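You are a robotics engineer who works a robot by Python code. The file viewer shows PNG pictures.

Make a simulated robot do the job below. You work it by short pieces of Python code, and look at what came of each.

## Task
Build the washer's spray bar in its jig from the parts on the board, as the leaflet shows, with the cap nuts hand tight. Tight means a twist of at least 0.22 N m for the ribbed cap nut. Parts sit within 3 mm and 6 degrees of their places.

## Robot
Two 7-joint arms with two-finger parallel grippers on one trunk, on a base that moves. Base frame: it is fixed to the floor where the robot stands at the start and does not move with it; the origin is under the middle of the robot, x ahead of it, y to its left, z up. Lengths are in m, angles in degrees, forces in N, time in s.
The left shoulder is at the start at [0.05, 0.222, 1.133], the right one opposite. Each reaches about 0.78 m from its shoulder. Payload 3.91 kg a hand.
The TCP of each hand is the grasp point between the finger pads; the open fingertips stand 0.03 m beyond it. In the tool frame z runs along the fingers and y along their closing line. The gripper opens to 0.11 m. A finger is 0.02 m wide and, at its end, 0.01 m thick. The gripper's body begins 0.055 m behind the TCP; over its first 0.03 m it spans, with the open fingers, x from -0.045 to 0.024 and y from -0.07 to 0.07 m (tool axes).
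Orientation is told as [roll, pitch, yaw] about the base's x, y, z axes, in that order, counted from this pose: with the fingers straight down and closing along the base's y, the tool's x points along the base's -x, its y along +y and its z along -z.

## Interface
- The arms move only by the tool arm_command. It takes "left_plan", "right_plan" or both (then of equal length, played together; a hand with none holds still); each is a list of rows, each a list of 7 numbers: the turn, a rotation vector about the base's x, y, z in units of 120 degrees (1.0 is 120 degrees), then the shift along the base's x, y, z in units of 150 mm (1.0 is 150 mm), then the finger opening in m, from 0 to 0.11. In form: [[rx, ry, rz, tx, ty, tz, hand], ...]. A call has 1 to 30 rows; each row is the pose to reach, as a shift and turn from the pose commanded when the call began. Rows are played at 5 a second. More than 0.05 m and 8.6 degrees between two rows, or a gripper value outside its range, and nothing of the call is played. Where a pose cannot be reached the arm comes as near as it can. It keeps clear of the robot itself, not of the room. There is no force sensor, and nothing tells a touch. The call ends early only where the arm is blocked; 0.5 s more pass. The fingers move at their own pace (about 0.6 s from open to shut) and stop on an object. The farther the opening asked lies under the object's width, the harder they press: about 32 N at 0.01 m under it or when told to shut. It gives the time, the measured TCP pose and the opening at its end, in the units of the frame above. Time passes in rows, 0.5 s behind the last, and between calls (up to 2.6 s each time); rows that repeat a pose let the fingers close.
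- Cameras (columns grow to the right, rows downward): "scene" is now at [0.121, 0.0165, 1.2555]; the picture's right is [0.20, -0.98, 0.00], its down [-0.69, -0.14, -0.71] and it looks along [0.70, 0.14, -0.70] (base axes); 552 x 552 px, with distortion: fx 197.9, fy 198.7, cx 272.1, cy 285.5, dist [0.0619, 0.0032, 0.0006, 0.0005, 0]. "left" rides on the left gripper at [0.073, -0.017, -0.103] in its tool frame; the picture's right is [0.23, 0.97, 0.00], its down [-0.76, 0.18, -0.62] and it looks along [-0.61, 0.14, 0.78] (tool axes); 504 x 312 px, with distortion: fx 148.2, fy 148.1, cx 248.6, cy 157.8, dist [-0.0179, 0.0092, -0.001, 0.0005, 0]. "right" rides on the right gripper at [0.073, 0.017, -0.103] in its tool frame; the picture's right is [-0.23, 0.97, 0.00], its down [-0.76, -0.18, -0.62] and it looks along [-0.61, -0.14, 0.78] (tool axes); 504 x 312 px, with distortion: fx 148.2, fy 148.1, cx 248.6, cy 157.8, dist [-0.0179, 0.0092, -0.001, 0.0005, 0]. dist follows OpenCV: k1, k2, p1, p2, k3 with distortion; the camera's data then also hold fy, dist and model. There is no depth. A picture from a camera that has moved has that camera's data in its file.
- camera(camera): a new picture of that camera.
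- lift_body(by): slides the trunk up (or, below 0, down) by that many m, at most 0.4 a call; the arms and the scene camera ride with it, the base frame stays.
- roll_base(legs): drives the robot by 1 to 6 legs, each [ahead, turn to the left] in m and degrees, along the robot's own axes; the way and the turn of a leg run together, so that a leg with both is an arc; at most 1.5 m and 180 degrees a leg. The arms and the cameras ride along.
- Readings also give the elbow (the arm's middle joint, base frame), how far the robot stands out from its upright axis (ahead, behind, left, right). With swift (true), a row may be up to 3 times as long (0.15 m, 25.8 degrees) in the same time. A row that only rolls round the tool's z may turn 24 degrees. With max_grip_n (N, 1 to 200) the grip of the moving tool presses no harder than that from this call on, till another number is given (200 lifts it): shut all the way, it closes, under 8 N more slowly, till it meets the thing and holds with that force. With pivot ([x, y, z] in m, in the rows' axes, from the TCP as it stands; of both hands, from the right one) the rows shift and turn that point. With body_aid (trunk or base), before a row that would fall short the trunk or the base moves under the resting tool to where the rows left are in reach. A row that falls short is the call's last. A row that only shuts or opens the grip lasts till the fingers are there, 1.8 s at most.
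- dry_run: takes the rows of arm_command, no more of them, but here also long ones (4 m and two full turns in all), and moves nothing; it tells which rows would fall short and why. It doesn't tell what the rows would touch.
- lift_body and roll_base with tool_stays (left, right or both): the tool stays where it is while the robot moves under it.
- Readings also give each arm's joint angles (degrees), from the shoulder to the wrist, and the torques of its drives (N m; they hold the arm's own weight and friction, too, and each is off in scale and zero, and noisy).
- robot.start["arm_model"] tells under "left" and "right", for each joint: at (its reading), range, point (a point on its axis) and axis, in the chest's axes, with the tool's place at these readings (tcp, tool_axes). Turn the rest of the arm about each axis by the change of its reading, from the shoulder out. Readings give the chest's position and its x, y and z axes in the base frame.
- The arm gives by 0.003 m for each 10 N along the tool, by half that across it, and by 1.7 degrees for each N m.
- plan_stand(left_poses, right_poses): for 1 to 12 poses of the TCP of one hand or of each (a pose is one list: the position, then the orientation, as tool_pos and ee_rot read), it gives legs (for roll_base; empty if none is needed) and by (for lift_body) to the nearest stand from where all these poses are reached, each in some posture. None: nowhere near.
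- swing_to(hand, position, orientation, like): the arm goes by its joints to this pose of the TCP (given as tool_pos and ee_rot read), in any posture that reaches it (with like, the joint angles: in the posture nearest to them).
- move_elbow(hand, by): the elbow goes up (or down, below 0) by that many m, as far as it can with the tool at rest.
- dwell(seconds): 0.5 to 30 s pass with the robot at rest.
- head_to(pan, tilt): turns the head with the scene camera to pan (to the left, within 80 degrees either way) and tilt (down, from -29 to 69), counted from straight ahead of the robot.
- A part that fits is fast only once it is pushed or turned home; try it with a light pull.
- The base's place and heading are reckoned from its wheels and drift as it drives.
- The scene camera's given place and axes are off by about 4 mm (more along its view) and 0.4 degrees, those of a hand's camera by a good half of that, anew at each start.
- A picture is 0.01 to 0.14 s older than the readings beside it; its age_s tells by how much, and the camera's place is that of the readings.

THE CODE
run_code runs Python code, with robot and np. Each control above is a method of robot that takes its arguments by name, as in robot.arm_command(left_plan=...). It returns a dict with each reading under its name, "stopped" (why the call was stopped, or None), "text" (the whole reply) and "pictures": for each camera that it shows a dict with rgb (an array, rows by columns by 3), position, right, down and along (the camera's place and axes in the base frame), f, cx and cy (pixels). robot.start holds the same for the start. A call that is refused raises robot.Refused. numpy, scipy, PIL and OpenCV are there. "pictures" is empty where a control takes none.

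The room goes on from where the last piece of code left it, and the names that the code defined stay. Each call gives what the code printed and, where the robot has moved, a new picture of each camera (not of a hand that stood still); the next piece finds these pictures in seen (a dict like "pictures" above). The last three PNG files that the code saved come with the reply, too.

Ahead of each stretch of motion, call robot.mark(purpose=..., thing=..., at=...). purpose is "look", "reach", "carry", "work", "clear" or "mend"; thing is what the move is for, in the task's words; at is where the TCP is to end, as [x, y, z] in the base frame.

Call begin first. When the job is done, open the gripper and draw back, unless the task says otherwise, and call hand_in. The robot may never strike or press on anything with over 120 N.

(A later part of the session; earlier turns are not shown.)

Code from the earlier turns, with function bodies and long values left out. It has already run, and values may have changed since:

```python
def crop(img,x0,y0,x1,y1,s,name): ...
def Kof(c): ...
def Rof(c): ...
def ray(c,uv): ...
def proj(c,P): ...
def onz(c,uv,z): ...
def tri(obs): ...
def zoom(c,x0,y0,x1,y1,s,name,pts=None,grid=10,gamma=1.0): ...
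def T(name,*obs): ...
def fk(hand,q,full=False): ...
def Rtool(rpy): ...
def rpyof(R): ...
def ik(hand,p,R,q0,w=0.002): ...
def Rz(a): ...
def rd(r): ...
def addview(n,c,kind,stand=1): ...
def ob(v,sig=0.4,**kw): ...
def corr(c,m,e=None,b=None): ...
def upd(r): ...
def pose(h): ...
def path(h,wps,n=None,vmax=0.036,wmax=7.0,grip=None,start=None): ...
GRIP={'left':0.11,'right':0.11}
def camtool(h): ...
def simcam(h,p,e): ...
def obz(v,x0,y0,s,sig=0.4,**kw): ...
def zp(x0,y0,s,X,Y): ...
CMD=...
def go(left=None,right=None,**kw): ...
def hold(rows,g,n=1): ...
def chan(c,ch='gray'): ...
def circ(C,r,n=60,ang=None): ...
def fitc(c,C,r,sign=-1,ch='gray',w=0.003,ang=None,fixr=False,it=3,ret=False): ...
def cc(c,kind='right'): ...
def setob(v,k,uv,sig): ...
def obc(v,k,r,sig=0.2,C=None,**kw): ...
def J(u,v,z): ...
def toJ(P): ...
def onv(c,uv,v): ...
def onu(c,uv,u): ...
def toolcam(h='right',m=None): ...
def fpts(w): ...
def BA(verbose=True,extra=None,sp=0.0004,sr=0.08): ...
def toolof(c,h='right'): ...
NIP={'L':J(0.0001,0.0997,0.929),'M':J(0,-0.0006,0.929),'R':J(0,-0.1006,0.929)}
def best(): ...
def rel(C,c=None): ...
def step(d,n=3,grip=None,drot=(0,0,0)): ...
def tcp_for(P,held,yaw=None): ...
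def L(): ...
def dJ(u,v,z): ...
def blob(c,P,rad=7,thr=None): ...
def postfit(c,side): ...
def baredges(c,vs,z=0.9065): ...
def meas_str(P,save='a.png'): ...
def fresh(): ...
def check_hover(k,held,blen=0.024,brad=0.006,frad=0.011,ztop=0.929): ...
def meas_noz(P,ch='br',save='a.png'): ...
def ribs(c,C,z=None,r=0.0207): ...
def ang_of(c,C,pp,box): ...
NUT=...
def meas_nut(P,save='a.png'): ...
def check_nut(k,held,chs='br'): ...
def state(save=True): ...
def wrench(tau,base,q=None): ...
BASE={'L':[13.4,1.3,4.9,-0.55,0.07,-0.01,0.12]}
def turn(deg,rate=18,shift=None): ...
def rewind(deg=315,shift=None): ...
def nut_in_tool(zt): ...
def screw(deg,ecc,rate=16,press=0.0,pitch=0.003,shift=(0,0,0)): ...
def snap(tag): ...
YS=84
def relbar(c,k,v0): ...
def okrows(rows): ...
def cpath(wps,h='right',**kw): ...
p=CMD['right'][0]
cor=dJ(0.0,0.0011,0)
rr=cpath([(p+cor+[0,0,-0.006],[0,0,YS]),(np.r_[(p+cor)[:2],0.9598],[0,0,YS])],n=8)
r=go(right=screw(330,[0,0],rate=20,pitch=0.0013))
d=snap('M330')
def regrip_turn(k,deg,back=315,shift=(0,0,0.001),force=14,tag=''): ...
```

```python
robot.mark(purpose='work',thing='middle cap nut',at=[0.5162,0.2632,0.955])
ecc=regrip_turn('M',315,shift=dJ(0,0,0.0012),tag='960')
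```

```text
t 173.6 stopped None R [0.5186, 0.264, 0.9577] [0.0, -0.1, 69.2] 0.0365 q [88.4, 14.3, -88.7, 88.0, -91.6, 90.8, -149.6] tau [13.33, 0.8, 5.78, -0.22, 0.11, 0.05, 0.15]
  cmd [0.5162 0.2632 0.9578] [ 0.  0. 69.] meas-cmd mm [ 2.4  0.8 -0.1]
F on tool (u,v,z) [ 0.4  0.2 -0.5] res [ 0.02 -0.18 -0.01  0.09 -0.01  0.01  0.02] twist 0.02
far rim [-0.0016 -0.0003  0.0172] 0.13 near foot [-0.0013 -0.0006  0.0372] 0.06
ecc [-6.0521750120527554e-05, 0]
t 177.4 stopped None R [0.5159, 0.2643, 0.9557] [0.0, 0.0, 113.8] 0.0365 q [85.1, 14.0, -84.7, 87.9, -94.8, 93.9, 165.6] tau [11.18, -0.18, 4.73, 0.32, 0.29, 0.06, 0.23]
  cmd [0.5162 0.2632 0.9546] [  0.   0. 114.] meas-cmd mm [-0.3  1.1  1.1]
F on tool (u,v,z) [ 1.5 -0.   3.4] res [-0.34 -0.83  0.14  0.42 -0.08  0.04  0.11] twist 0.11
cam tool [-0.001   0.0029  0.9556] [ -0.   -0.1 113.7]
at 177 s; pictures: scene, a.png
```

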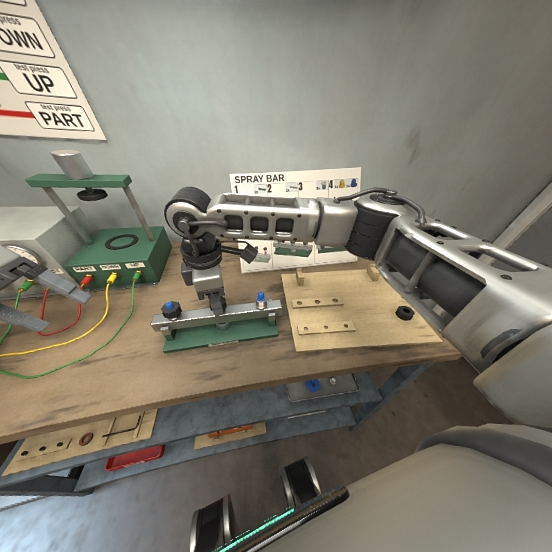

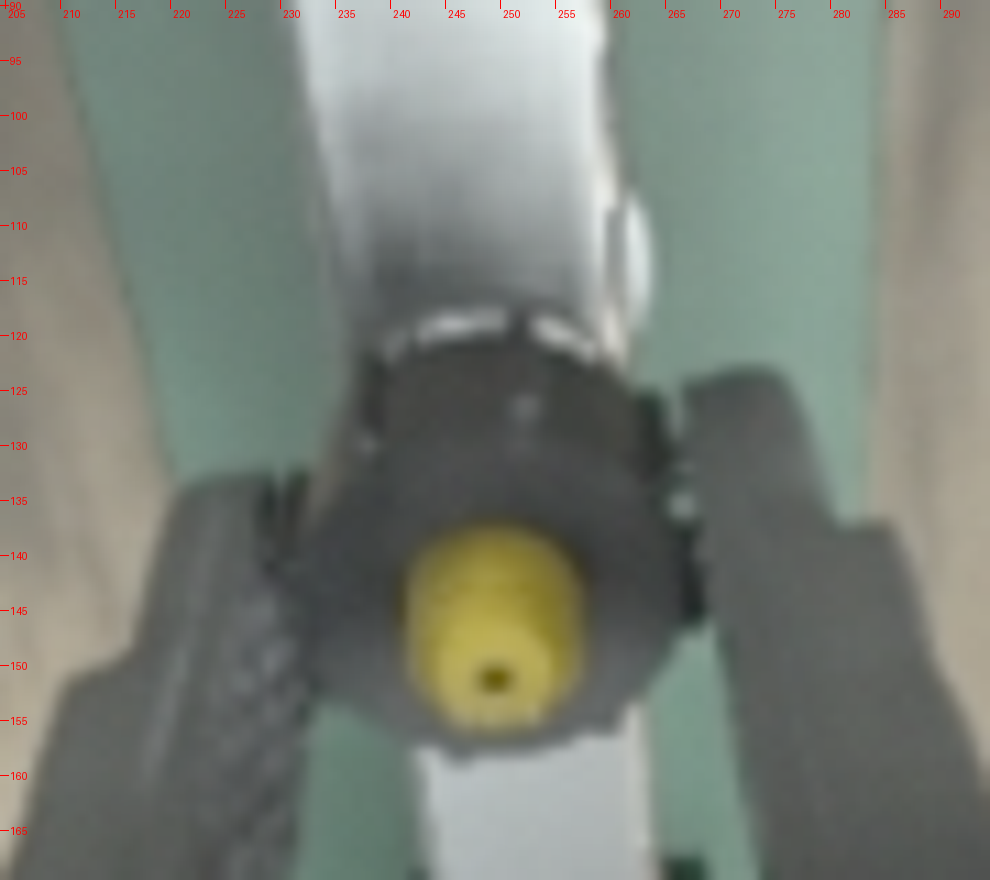

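```python
r=go(right=rewind(225,shift=dJ(0,0,0.0012)),max_grip_n=22); wrench(r['right_joint torques'],BASE['M'])
fresh(); C=nut_in_tool(0.0172)
ecc=[float(np.clip(C[0]+0.0015,-0.002,0.002)),0]; print('ecc',ecc)
r=go(right=screw(100,ecc,rate=16,pitch=0.0022,press=0.0008)); wrench(r['right_joint torques'],BASE['M']); state(); snap('M1060')
```

```text
t 181.1 stopped None R [0.5158, 0.2638, 0.9556] [0.1, 0.0, -20.8] 0.0362 q [87.7, 14.2, -88.0, 88.0, -92.3, 91.4, -59.6] tau [13.52, -0.1, 6.2, -0.27, -0.04, -0.46, 0.11]
  cmd [0.5162 0.2632 0.9558] [  0.   0. -21.] meas-cmd mm [-0.4  0.6 -0.2]
F on tool (u,v,z) [-0.5 -2.  -0.3] res [ 0.03 -0.5  -0.03  0.14 -0.03  0.02 -0.01] twist -0.02
far rim [-0.0033 -0.0003  0.0172] 0.16 near foot [-0.0033  0.0001  0.0372] 0.05
ecc [-0.0017936922714839373, 0]
t 183.3 stopped None R [0.5179, 0.2635, 0.9547] [-0.1, -0.2, -120.7] 0.0362 q [86.4, 14.0, -86.4, 87.3, -93.2, 92.6, 39.7] tau [13.68, 0.67, 6.06, -0.77, -0.7, -0.6, 0.18]
  cmd [0.5188 0.2641 0.9543] [   0.    0. -121.] meas-cmd mm [-0.9 -0.6  0.4]
F on tool (u,v,z) [-3.5 -2.3  0.8] res [-0.07 -0.47  0.01  0.43 -0.06  0.02  0.05] twist 0.05
cam tool [0.0011 0.0015 0.9558] [  -0.1   -0.3 -120.6]
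at 183 s; pictures: scene, right, a.png
```

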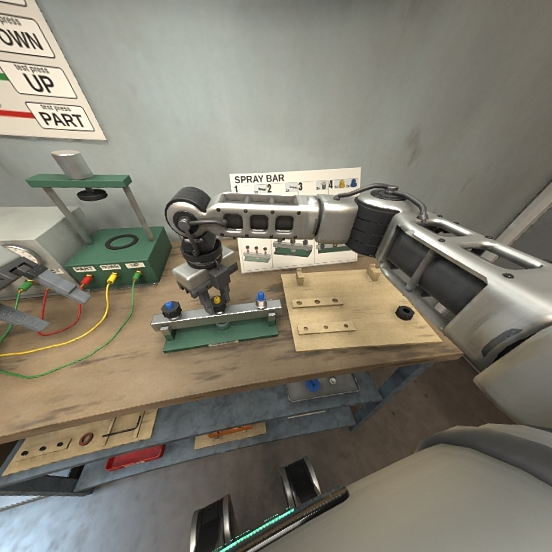

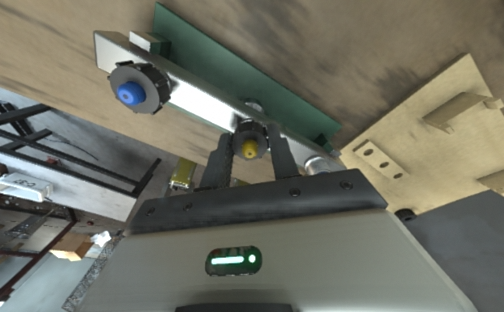

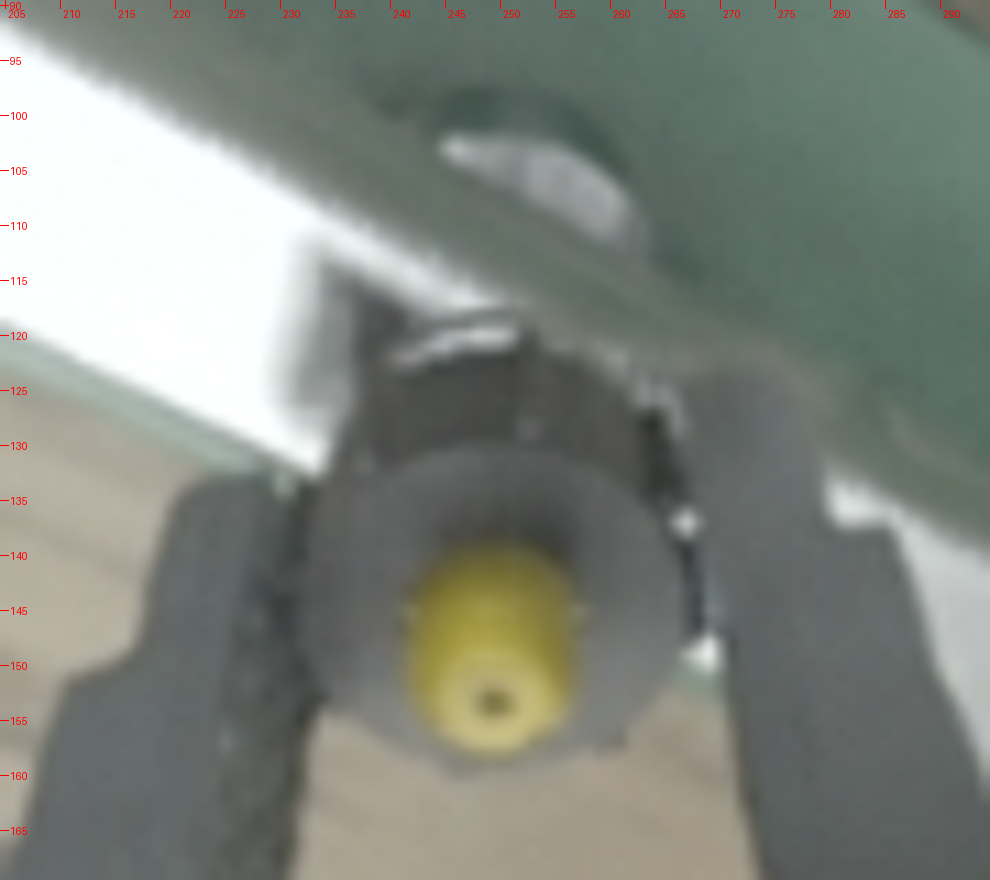

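```python
r=go(right=screw(40,[-0.0012,0],rate=14,pitch=0.0022)); wrench(r['right_joint torques'],BASE['M']); state(); snap('M1100')
```

```text
t 184.4 stopped None R [0.5181, 0.2631, 0.9546] [0.0, -0.3, -159.8] 0.0362 q [85.8, 14.1, -85.6, 87.4, -93.9, 93.2, 78.9] tau [13.13, 1.28, 5.55, -1.43, -0.74, -0.22, 0.44]
  cmd [0.5193 0.2635 0.9541] [   0.    0. -161.] meas-cmd mm [-1.2 -0.4  0.5]
F on tool (u,v,z) [-3.6 -0.5  1.7] res [-0.22 -0.54  0.12 -0.07 -0.02  0.03  0.31] twist 0.32
cam tool [0.0014 0.0019 0.9565] [   0.1   -0.1 -159.9]
at 184 s; pictures: scene, right, a.png
```

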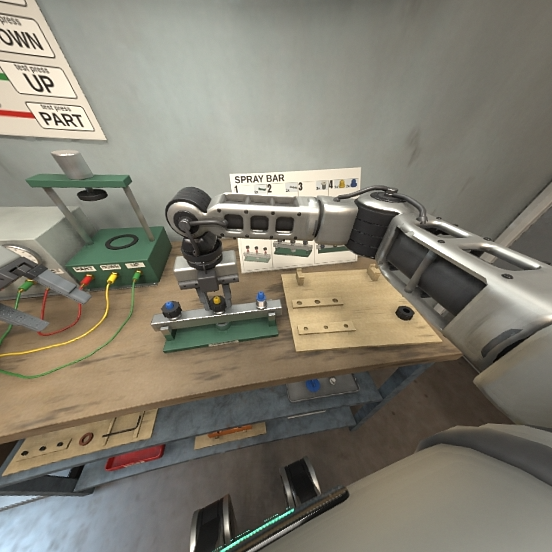

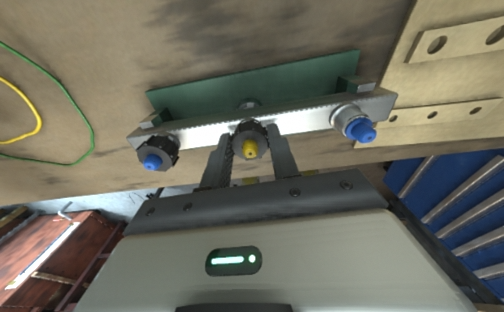

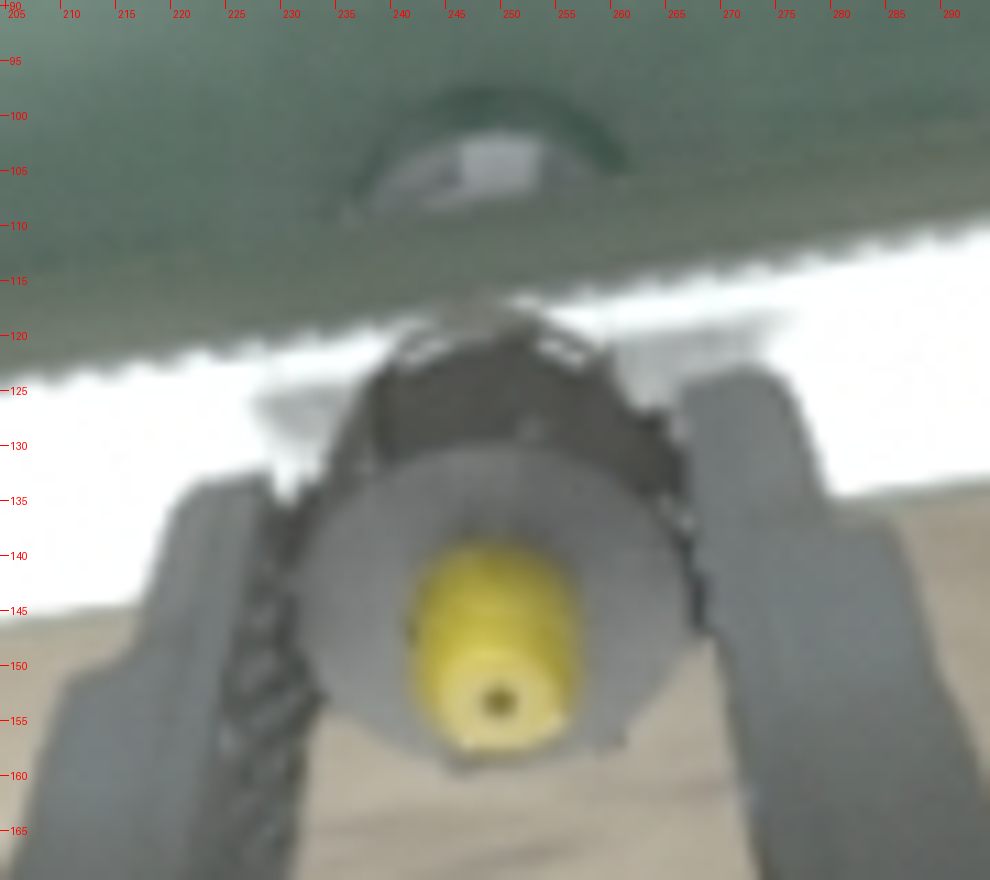

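```python
r=go(right=screw(12,[-0.0008,0],rate=8,pitch=0.0022)); wrench(r['right_joint torques'],BASE['M']); state(); snap('M1112')
```

```text
t 185.2 stopped None R [0.5181, 0.2631, 0.9545] [0.1, -0.2, -172.0] 0.0362 q [85.6, 14.0, -85.4, 87.4, -94.2, 93.5, 91.0] tau [13.75, 1.26, 5.53, -0.32, -0.75, -0.86, 0.53]
  cmd [0.5194 0.2633 0.954 ] [   0.    0. -173.] meas-cmd mm [-1.3 -0.2  0.5]
F on tool (u,v,z) [-3.9 -3.2  2.2] res [ 0.42  0.34 -0.3   0.94 -0.05 -0.02  0.4 ] twist 0.4
cam tool [0.0005 0.0001 0.9552] [   0.    -0.3 -172. ]
at 185 s; pictures: scene, right, a.png
```

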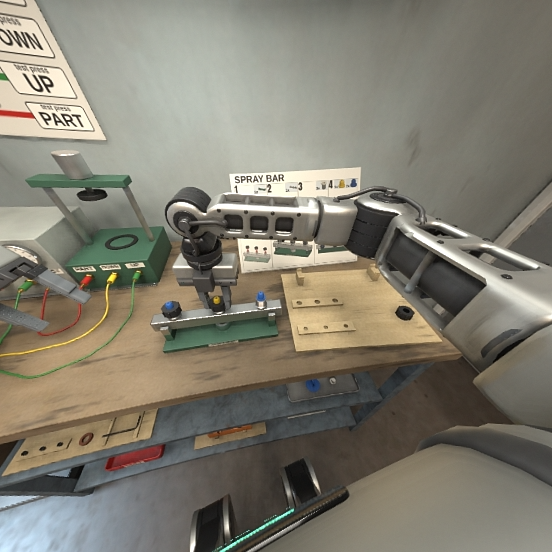

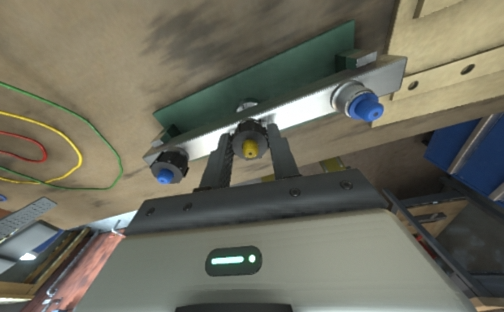

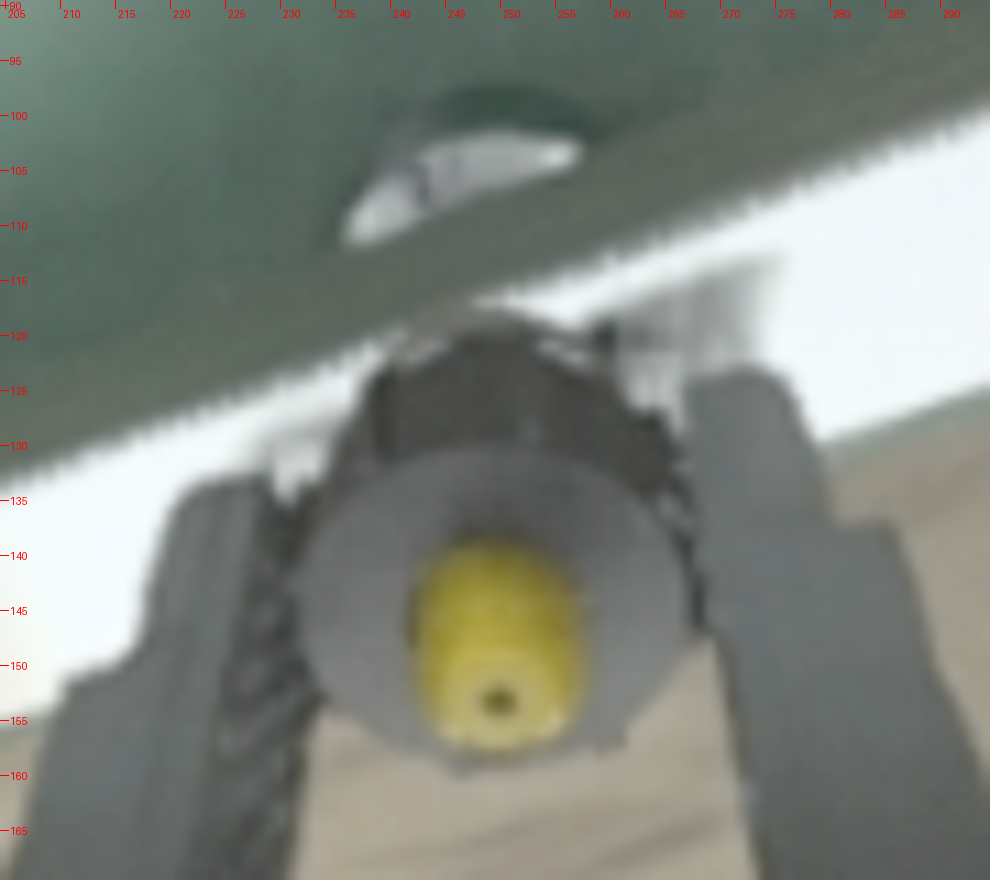

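```python
s=np.array(NUT['nutB']); print(s)
p0,R0=CMD['right']; y0=rpyof(R0)[2]; print(p0,y0)
YP=-33.5
wps=[(p0+[0,0,0.045],[0,0,y0+8]),([0.548,0.165,1.018],[0,0,y0+42]),([0.595,-0.06,0.995],[0,0,-68]),([s[0],s[1]+0.006,0.935],[0,0,YP-4]),([s[0],s[1],0.906],[0,0,YP])]
rows=cpath(wps,grip=0.054); print(len(rows))
for r_ in rows: print((p0+np.array(r_[3:6])*0.15).round(3), round(y0+r_[2]*120,1), r_[6])
print(robot.dry_run(right_plan=rows)['text'])
```

```text
[ 0.6168 -0.2049  0.864 ]
[0.5194 0.2633 0.954 ] 0.0
30
[0.519 0.263 0.958] 0.6 0.0025714285714285713
[0.519 0.263 0.971] 2.4 0.005142857142857143
[0.519 0.263 0.99 ] 5.3 0.0077142857142857135
[0.52  0.263 1.001] 9.8 0.010285714285714285
[0.522 0.254 1.007] 16.7 0.012857142857142857
[0.529 0.232 1.012] 26.3 0.015428571428571427
[0.538 0.203 1.016] 35.7 0.018
[0.546 0.174 1.018] 41.3 0.02057142857142857
[0.551 0.154 1.018] 41.5 0.023142857142857142
[0.555 0.137 1.018] 38.1 0.025714285714285714
[0.559 0.121 1.017] 32.2 0.028285714285714286
[0.562 0.106 1.017] 24.1 0.030857142857142854
[0.565 0.092 1.016] 14.4 0.03342857142857143
[0.568 0.079 1.015] 3.5 0.036
[0.571 0.066 1.013] -8.1 0.03857142857142857
[0.574 0.052 1.012] -19.9 0.04114285714285714
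[0.576 0.039 1.01 ] -31.4 0.04371428571428571
[0.579 0.024 1.008] -42.2 0.046285714285714284
[0.582 0.008 1.005] -51.7 0.048857142857142856
[ 0.586 -0.01   1.003] -59.4 0.05142857142857143
[ 0.589 -0.029  1.   ] -64.9 0.054
[ 0.593 -0.051  0.996] -67.7 0.054
[ 0.598 -0.078  0.992] -66.5 0.054
[ 0.606 -0.12   0.98 ] -59.1 0.054
[ 0.612 -0.161  0.965] -49.6 0.054
[ 0.616 -0.187  0.949] -42.1 0.054
[ 0.617 -0.199  0.935] -37.6 0.054
[ 0.617 -0.203  0.921] -35.2 0.054
[ 0.617 -0.205  0.91 ] -33.9 0.054
[ 0.617 -0.205  0.906] -33.5 0.054
every row is in reach
at 185 s; pictures: scene
```

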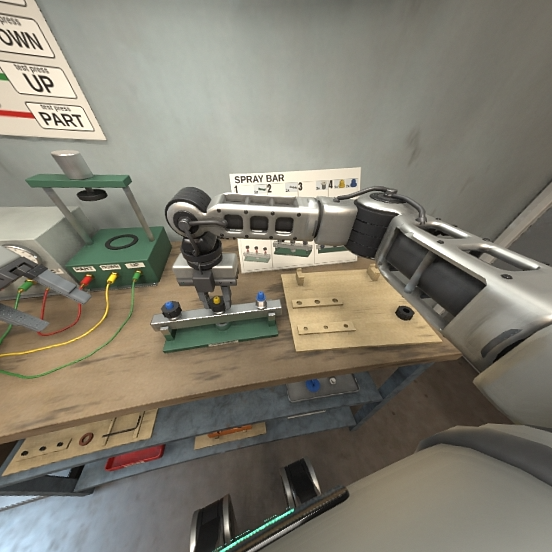

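```python
R0=np.diag([-1.,1.,-1.])
print(rpyof(CMD['right'][1]),rpyof(CMD['left'][1]))
pa,Ra_=CMD['right']; ya=rpyof(Ra_)[2]
GRIP['right']=0.054
wps=[(pa+[0,0,0.045],[0,0,ya+8]),([0.548,0.165,1.018],[0,0,ya+42]),([0.595,-0.06,0.995],[0,0,-68]),([s[0],s[1]+0.006,0.935],[0,0,YP-4]),([s[0],s[1],0.906],[0,0,YP])]
rows=cpath(wps,grip=0.054); print(len(rows),okrows(rows))
GRIP['right']=0.0
for r_ in rows: print((pa+np.array(r_[3:6])*0.15).round(3), round(ya+r_[2]*120,1), r_[6])
print(robot.dry_run(right_plan=rows)['text'])
```

```text
[   0.    0. -173.] [-30.   5.  15.]
28 True
[0.519 0.263 0.958] -172.5 0.054
[0.519 0.263 0.969] -171.0 0.054
[0.519 0.263 0.986] -168.4 0.054
[0.519 0.263 0.999] -164.7 0.054
[0.521 0.259 1.005] -159.8 0.054
[0.525 0.245 1.01 ] -153.7 0.054
[0.531 0.224 1.014] -147.3 0.054
[0.538 0.2   1.017] -140.9 0.054
[0.545 0.177 1.018] -134.5 0.054
[0.55  0.156 1.018] -128.1 0.054
[0.555 0.135 1.017] -121.8 0.054
[0.56  0.114 1.016] -115.4 0.054
[0.565 0.093 1.015] -109.1 0.054
[0.57  0.071 1.013] -102.7 0.054
[0.574 0.049 1.011] -96.4 0.054
[0.579 0.025 1.008] -90.1 0.054
[0.584 0.002 1.005] -83.7 0.054
[ 0.588 -0.023  1.001] -77.4 0.054
[ 0.593 -0.048  0.997] -71.0 0.054
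[ 0.598 -0.075  0.992] -64.6 0.054
[ 0.603 -0.108  0.984] -57.9 0.054
[ 0.609 -0.143  0.973] -51.2 0.054
[ 0.614 -0.173  0.959] -45.0 0.054
[ 0.616 -0.192  0.945] -40.2 0.054
[ 0.617 -0.2    0.933] -37.0 0.054
[ 0.617 -0.203  0.919] -35.0 0.054
[ 0.617 -0.205  0.909] -33.9 0.054
[ 0.617 -0.205  0.906] -33.5 0.054
every row is in reach
at 185 s; pictures: scene
```

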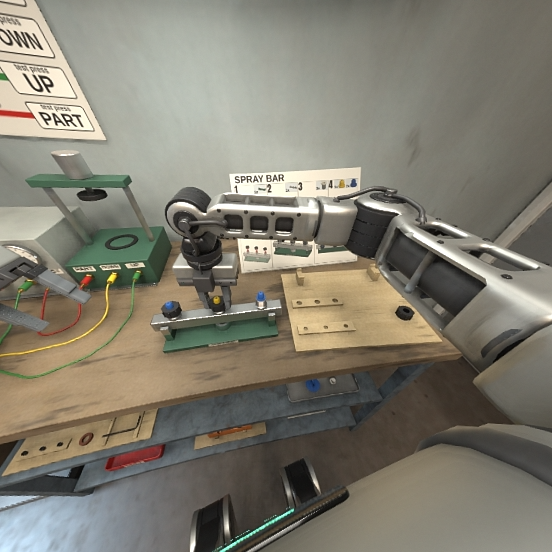

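```python
robot.mark(purpose='clear',thing='middle cap nut',at=[float(x) for x in pa])
go(right=[[0,0,0,0,0,0,0.054]])
robot.mark(purpose='reach',thing='right cap nut',at=[float(s[0]),float(s[1]),0.8825])
rows=cpath(wps,grip=0.054)
go(right=rows)
C,p,R=meas_nut(s)
```

```text
t 185.9 stopped None R [0.5196, 0.2638, 0.9546] [0.1, 0.2, -173.0] 0.0541 q [85.6, 14.0, -85.5, 87.4, -94.6, 93.3, 91.9] tau [12.78, 1.24, 5.64, 0.67, 0.12, 0.06, 0.08]
  cmd [0.5194 0.2633 0.954 ] [   0.    0. -173.] meas-cmd mm [0.2 0.5 0.6]
t 191.9 stopped None R [0.6169, -0.2048, 0.9051] [0.0, 0.1, -33.4] 0.0541 q [70.4, 93.9, -82.5, 107.8, -92.4, 78.1, -106.4] tau [4.78, 4.4, 5.41, 0.2, 0.01, -0.05, 0.17]
  cmd [ 0.6168 -0.2049  0.906 ] [  0.    0.  -33.5] meas-cmd mm [ 0.1  0.1 -0.9]
tool [ 0.6163 -0.2053  0.9048] [  0.0906   0.0295 -33.4523]
far rim [ 0.6186 -0.2045  0.864 ] 0.21 rel [-0.0015  0.0018  0.0408]
near foot [ 0.6181 -0.2049  0.844 ] 0.11 rel [-0.0014  0.0012  0.0608]
at 192 s; pictures: scene, right, a.png
```

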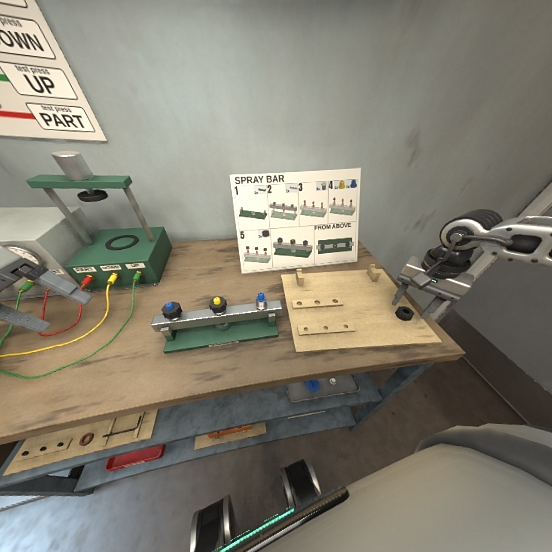

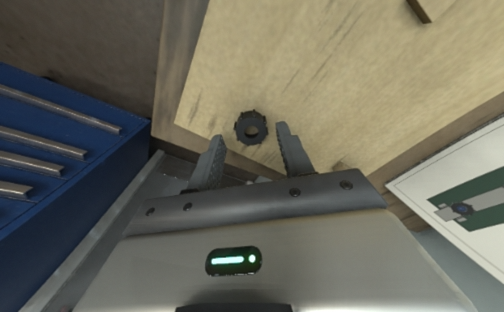

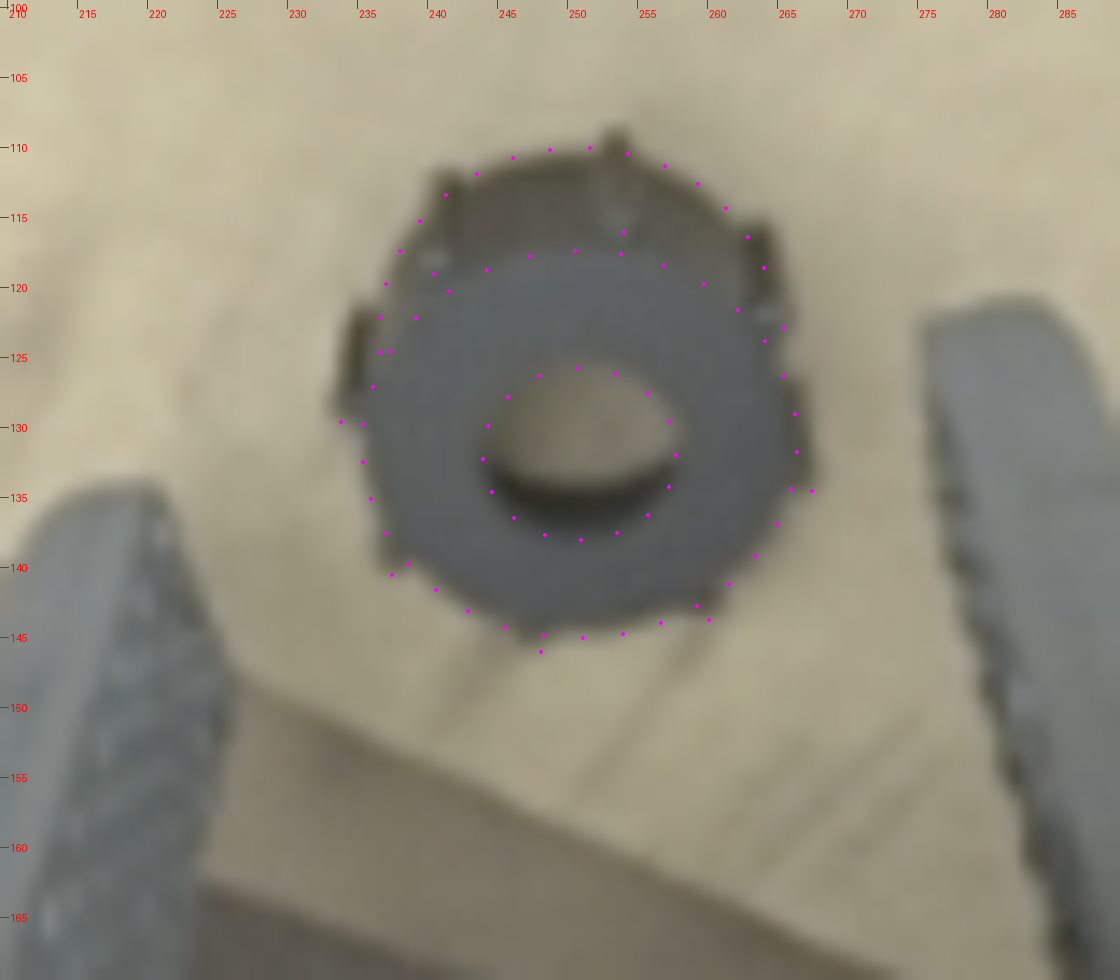

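```python
d=C-p-R@np.array([-0.0008,-0.0003,0]); print(d)
rr=hold(step([d[0],d[1],0.8825-0.9055],n=4,grip=0.048),0.048,1); rr=hold(rr,0.0,1)
r=go(right=rr,max_grip_n=14)
C,p,R=meas_nut(np.array([C[0],C[1],0.864]))
HELD=R.T@(C-p); print('HELD',HELD)
```

```text
[ 0.0015  0.0012 -0.0408]
t 194.0 stopped None R [0.6186, -0.2047, 0.8826] [0.0, 0.1, -33.4] 0.0365 q [68.1, 92.4, -84.2, 106.4, -93.7, 74.4, -106.0] tau [5.0, 4.03, 5.67, 0.01, 0.14, 0.09, 0.13]
  cmd [ 0.6183 -0.2037  0.883 ] [  0.    0.  -33.5] meas-cmd mm [ 0.3 -1.  -0.4]
tool [ 0.6197 -0.2042  0.8824] [ -0.059    0.0864 -33.6068]
far rim [ 0.6204 -0.205   0.864 ] 0.17 rel [-0.0011 -0.0002  0.0184]
near foot [ 0.6202 -0.2051  0.844 ] 0.11 rel [-0.0009 -0.0004  0.0384]
HELD [-0.001  -0.0003  0.0184]
at 194 s; pictures: scene, right, a.png
```

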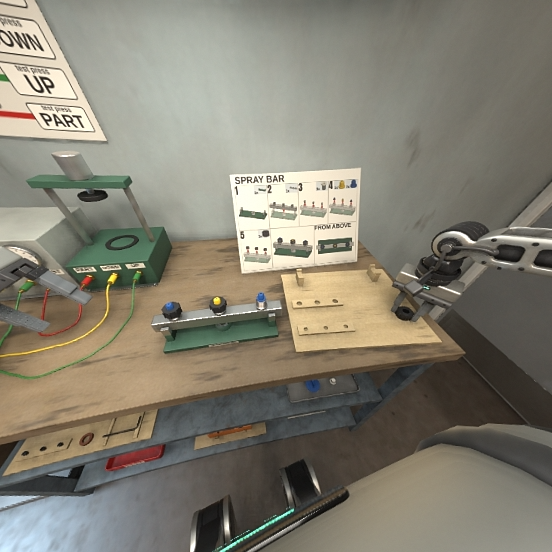

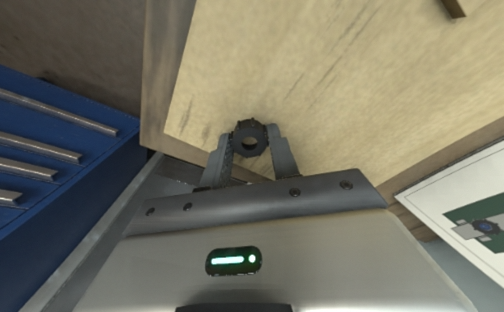

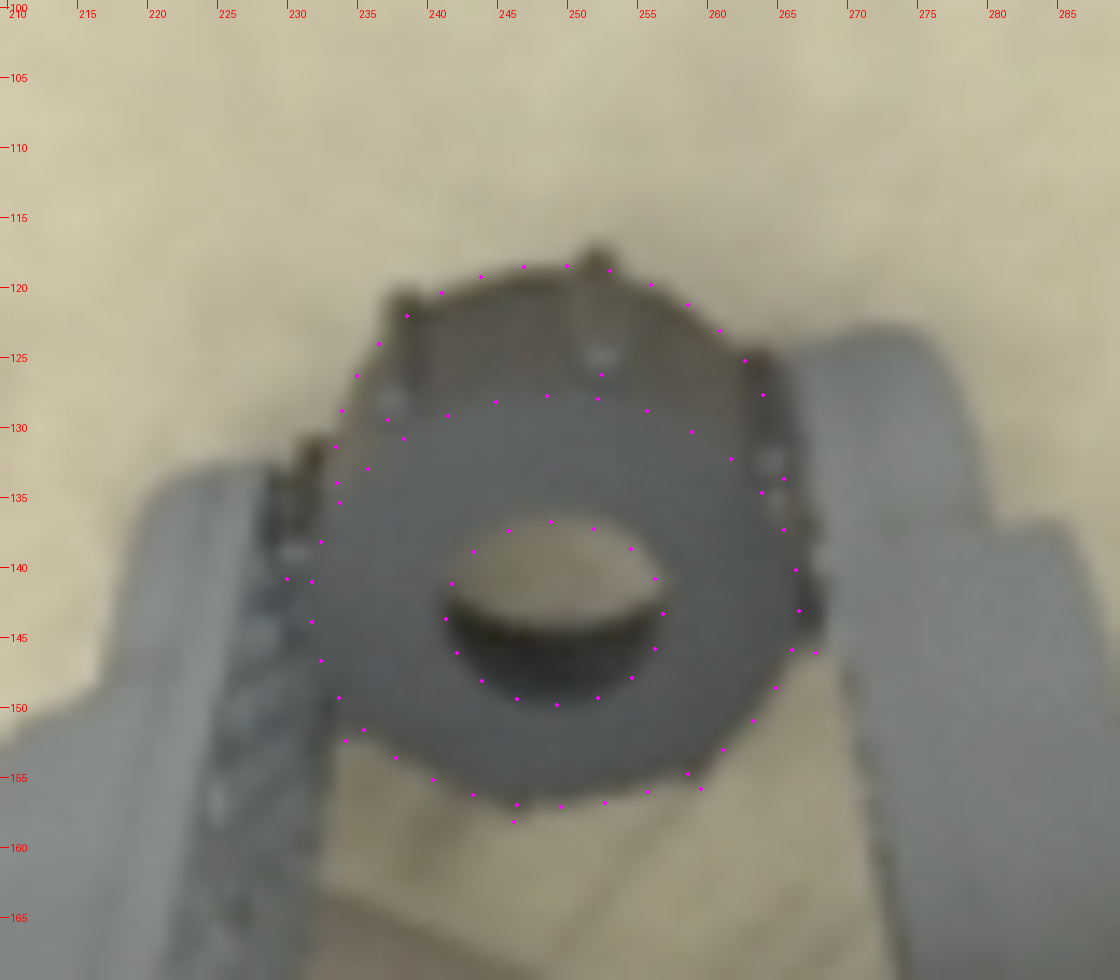

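```python
pa,Ra_=CMD['right']; ya=rpyof(Ra_)[2]
T=J(-0.0005,-0.099,0.995); YS=80
wps=[(pa+[0,0,0.045],[0,0,ya+7]),([0.598,-0.10,0.99],[0,0,ya+40]),([0.556,0.115,1.014],[0,0,YS-14]),([T[0],T[1]-0.003,1.006],[0,0,YS-2]),(T,[0,0,YS])]
rows=cpath(wps); print(len(rows),okrows(rows))
for r_ in rows: print((pa+np.array(r_[3:6])*0.15).round(3), round(ya+r_[2]*120,1), r_[6])
t_=robot.dry_run(right_plan=rows)['text']; print(t_)
if 'every row is in reach' in t_:
    robot.mark(purpose='carry',thing='right cap nut',at=[float(T[0]),float(T[1]),0.96])
    r=go(right=rows)
    c,cl=check_nut('R',HELD); 
    try: relbar(c,'R',-0.1)
    except Exception as e: print(e)
    Cf,rad,rms=fitc(c,NIP['R']+[0,0,0.004],0.0105,ch='br',w=0.003,ang=(215,305),fixr=True); print('flange',toJ(Cf),rms)
```

```text
23 True
[ 0.618 -0.204  0.887] -33.0 0.0
[ 0.618 -0.204  0.899] -31.4 0.0
[ 0.618 -0.204  0.918] -28.7 0.0
[ 0.618 -0.203  0.934] -24.6 0.0
[ 0.616 -0.193  0.95 ] -18.9 0.0
[ 0.612 -0.173  0.965] -12.6 0.0
[ 0.608 -0.148  0.976] -6.1 0.0
[ 0.602 -0.122  0.984] 0.4 0.0
[ 0.598 -0.099  0.99 ] 6.8 0.0
[ 0.594 -0.078  0.994] 13.1 0.0
[ 0.589 -0.056  0.998] 19.3 0.0
[ 0.585 -0.034  1.002] 25.6 0.0
[ 0.581 -0.012  1.005] 31.9 0.0
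[0.577 0.011 1.008] 38.2 0.0
[0.572 0.034 1.01 ] 44.4 0.0
[0.568 0.057 1.012] 50.7 0.0
[0.563 0.081 1.013] 57.0 0.0
[0.558 0.104 1.014] 63.3 0.0
[0.553 0.13  1.013] 69.3 0.0
[0.548 0.152 1.011] 74.2 0.0
[0.546 0.163 1.007] 77.5 0.0
[0.546 0.166 0.999] 79.4 0.0
[0.546 0.167 0.995] 80.0 0.0
every row is in reach
t 199.1 stopped None R [0.5454, 0.1669, 0.9943] [0.1, 0.1, 80.0] 0.0365 q [81.5, 31.4, -73.5, 102.8, -94.4, 103.3, -164.2] tau [12.47, 0.5, 5.46, 0.25, 0.1, 0.19, 0.19]
  cmd [0.546  0.1666 0.995 ] [ 0.  0. 80.] meas-cmd mm [-0.6  0.3 -0.7]
tool [0.5448 0.1665 0.9945] [ 0.168  -0.0145 79.8921]
top [-0.0011 -0.098   0.9761] bottom [-0.0011 -0.098   0.9561] nip [-0.001  -0.1006  0.929 ]
edges [[-170.0, 0.04, 23.08], [-155.0, -1.81, 23.28], [-140.0, -1.74, 26.46], [-125.0, -1.99, 26.23]]
R foot [-0.0015 -0.0987  0.9065] 0.09
prev foot [-0.0004 -0.1978  0.9065] 0.23
flange [-0.0014 -0.0982  0.933 ] 0.1752347625785084
at 199 s; pictures: scene, right, a.png, b.png
```

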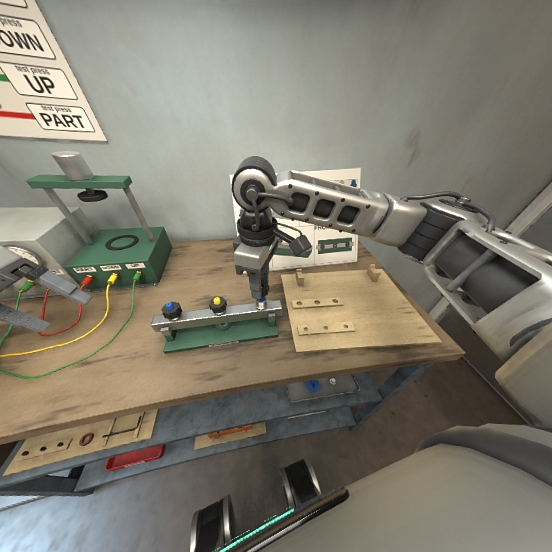

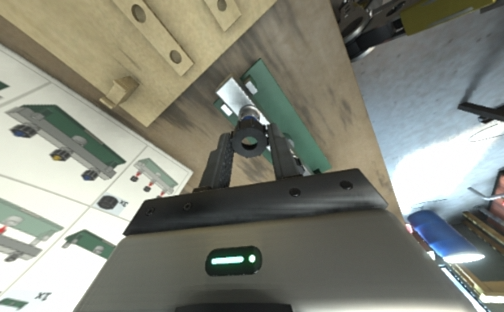

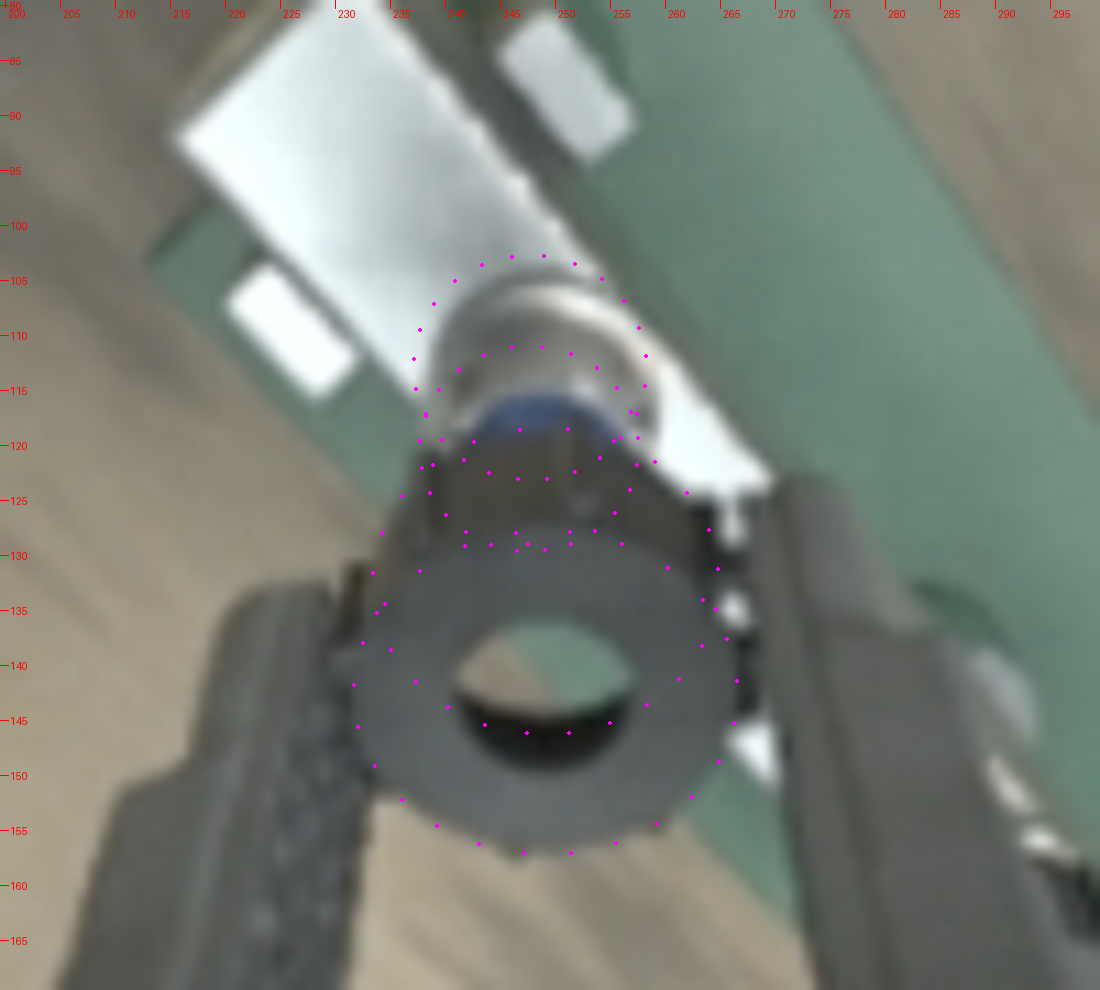

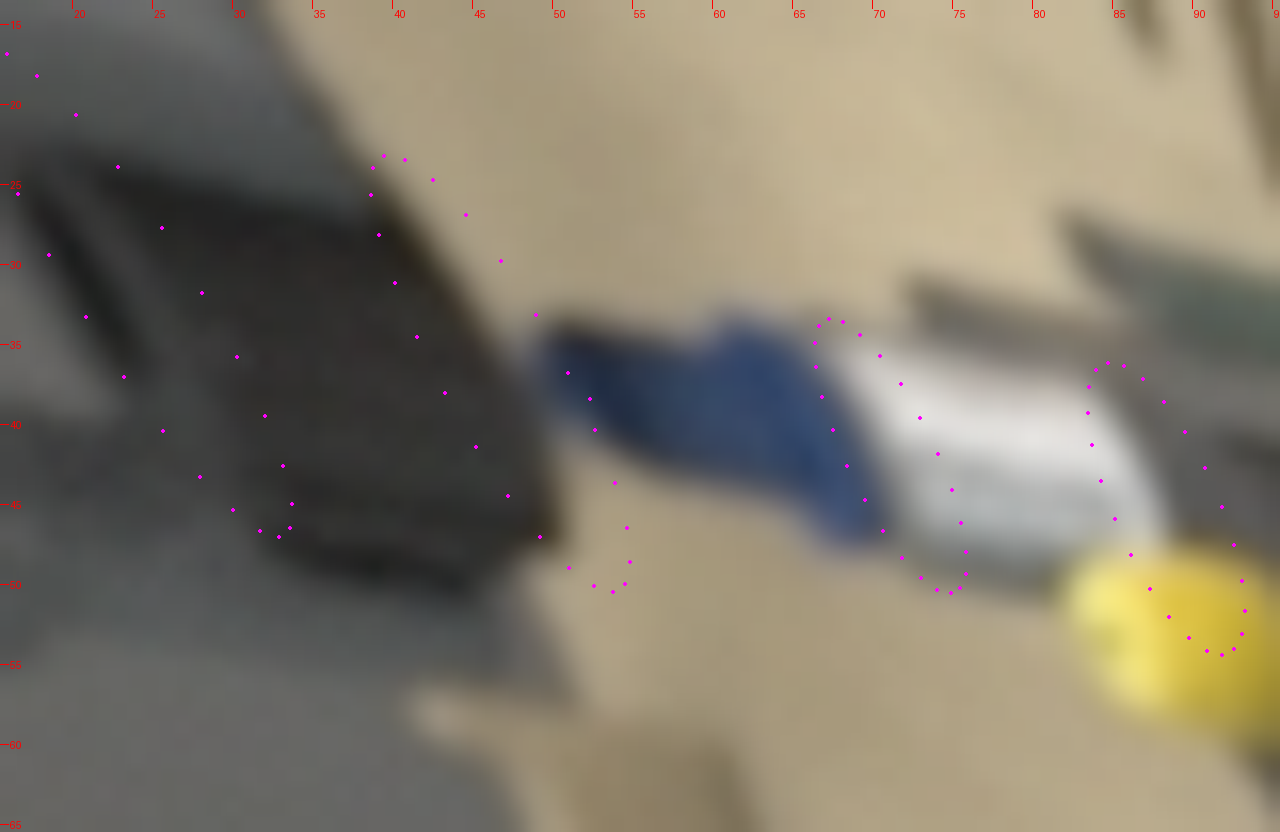

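```python
BASE['R']=[12.4,0.6,5.55,-0.2,0.08,0.0,0.125]
pa,Ra_=CMD['right']
T=pa+dJ(-0.0004,-0.0004,0); 
rows=cpath([([T[0],T[1],0.988],[0,0,YS]),([T[0],T[1],0.9598],[0,0,YS])],n=8)
r=go(right=rows); wrench(r['right_joint torques'],BASE['R']); state(); snap('R0')
cl=cc(L(),'left'); zoom(cl,20,10,130,80,10,'b.png',grid=10,gamma=0.7)
```

```text
t 200.9 stopped None R [0.5458, 0.1671, 0.9637] [0.0, 0.0, 79.9] 0.0365 q [83.1, 32.8, -82.0, 103.0, -94.7, 95.4, -164.4] tau [8.61, 0.86, 3.69, 0.05, -0.13, -0.29, 0.13]
  cmd [0.5458 0.1661 0.9598] [ 0.  0. 80.] meas-cmd mm [0.  1.  3.9]
F on tool (u,v,z) [-1.  -1.2  8.5] res [-0.83  0.4   0.42  0.62 -0.05  0.    0.01] twist 0.01
cam tool [-0.0007 -0.0977  0.9634] [-0.1 -0.1 79.9]
at 201 s; pictures: scene, right, a.png, b.png
```

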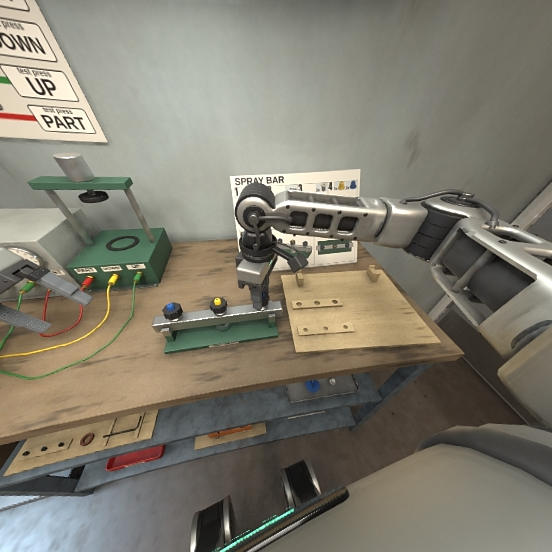

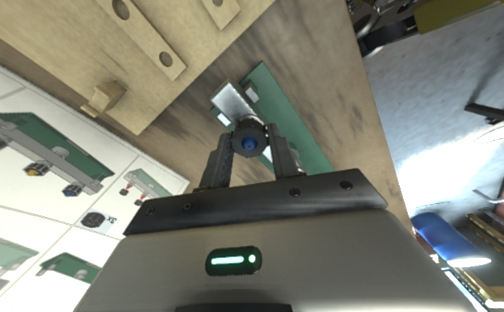

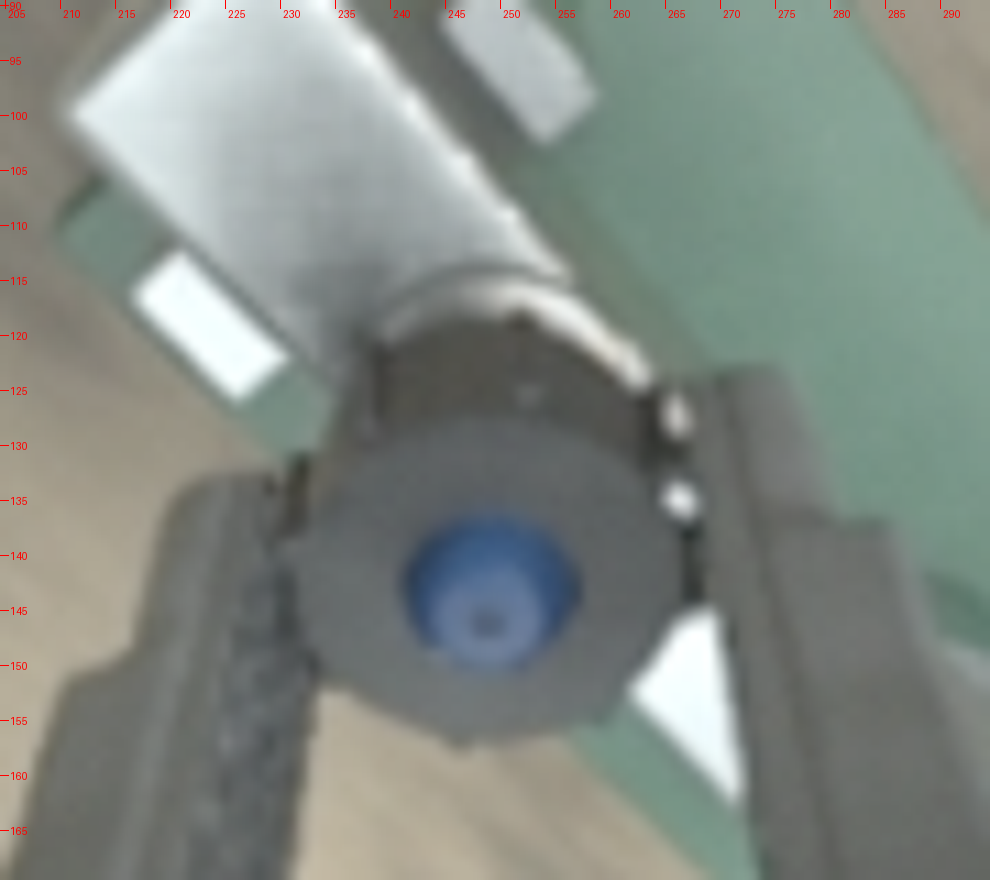

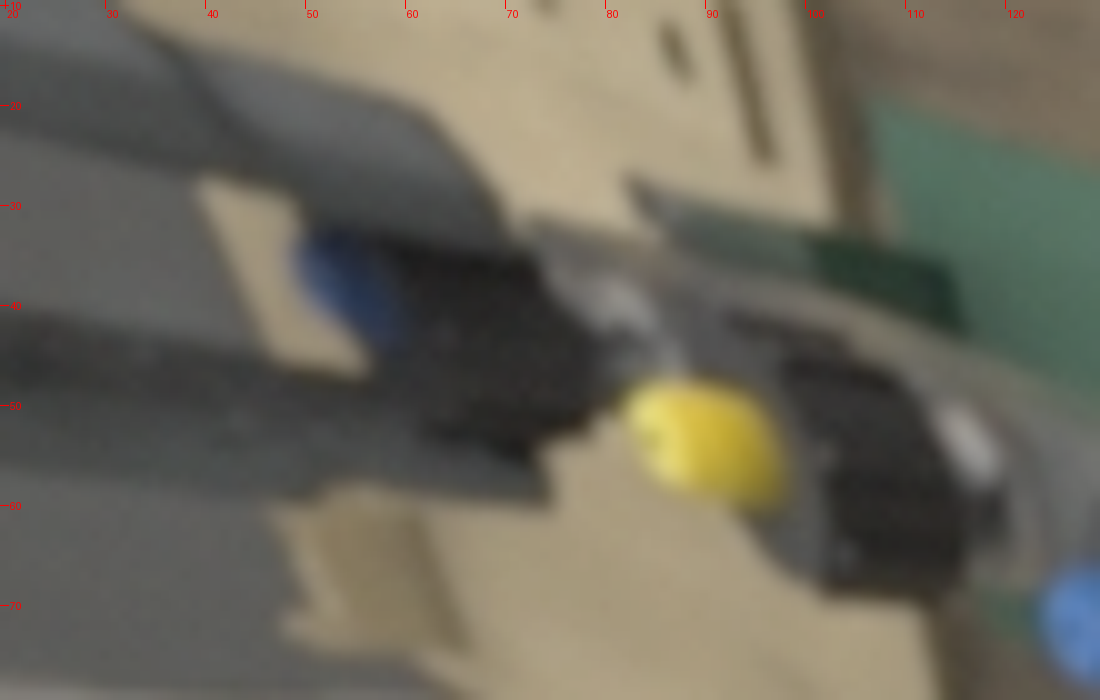

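```python
robot.mark(purpose='work',thing='right cap nut',at=[0.5458,0.1661,0.955])
rows=screw(330,[0,0],rate=20,pitch=0.0013)
t_=robot.dry_run(right_plan=rows)['text']; print(t_)
if 'every row is in reach' in t_:
    r=go(right=rows); wrench(r['right_joint torques'],BASE['R']); state(); snap('R330')
    cl=cc(L(),'left'); zoom(cl,20,10,130,80,10,'b.png',grid=10,gamma=0.7)
```

```text
every row is in reach
t 204.9 stopped None R [0.5457, 0.1674, 0.9604] [-0.1, -0.2, 110.1] 0.0365 q [77.9, 31.9, -75.0, 103.2, -98.3, 100.3, 165.0] tau [9.42, 1.31, 3.75, 0.16, 0.11, 0.49, 0.15]
  cmd [0.5458 0.1661 0.9586] [  0.   0. 110.] meas-cmd mm [-0.1  1.3  1.8]
F on tool (u,v,z) [0.8 2.  5.6] res [-0.6  -0.07  0.25  0.61 -0.06  0.02  0.03] twist 0.02
cam tool [-0.0005 -0.0981  0.9596] [ -0.1  -0.2 110.1]
at 205 s; pictures: scene, right, a.png, b.png
```

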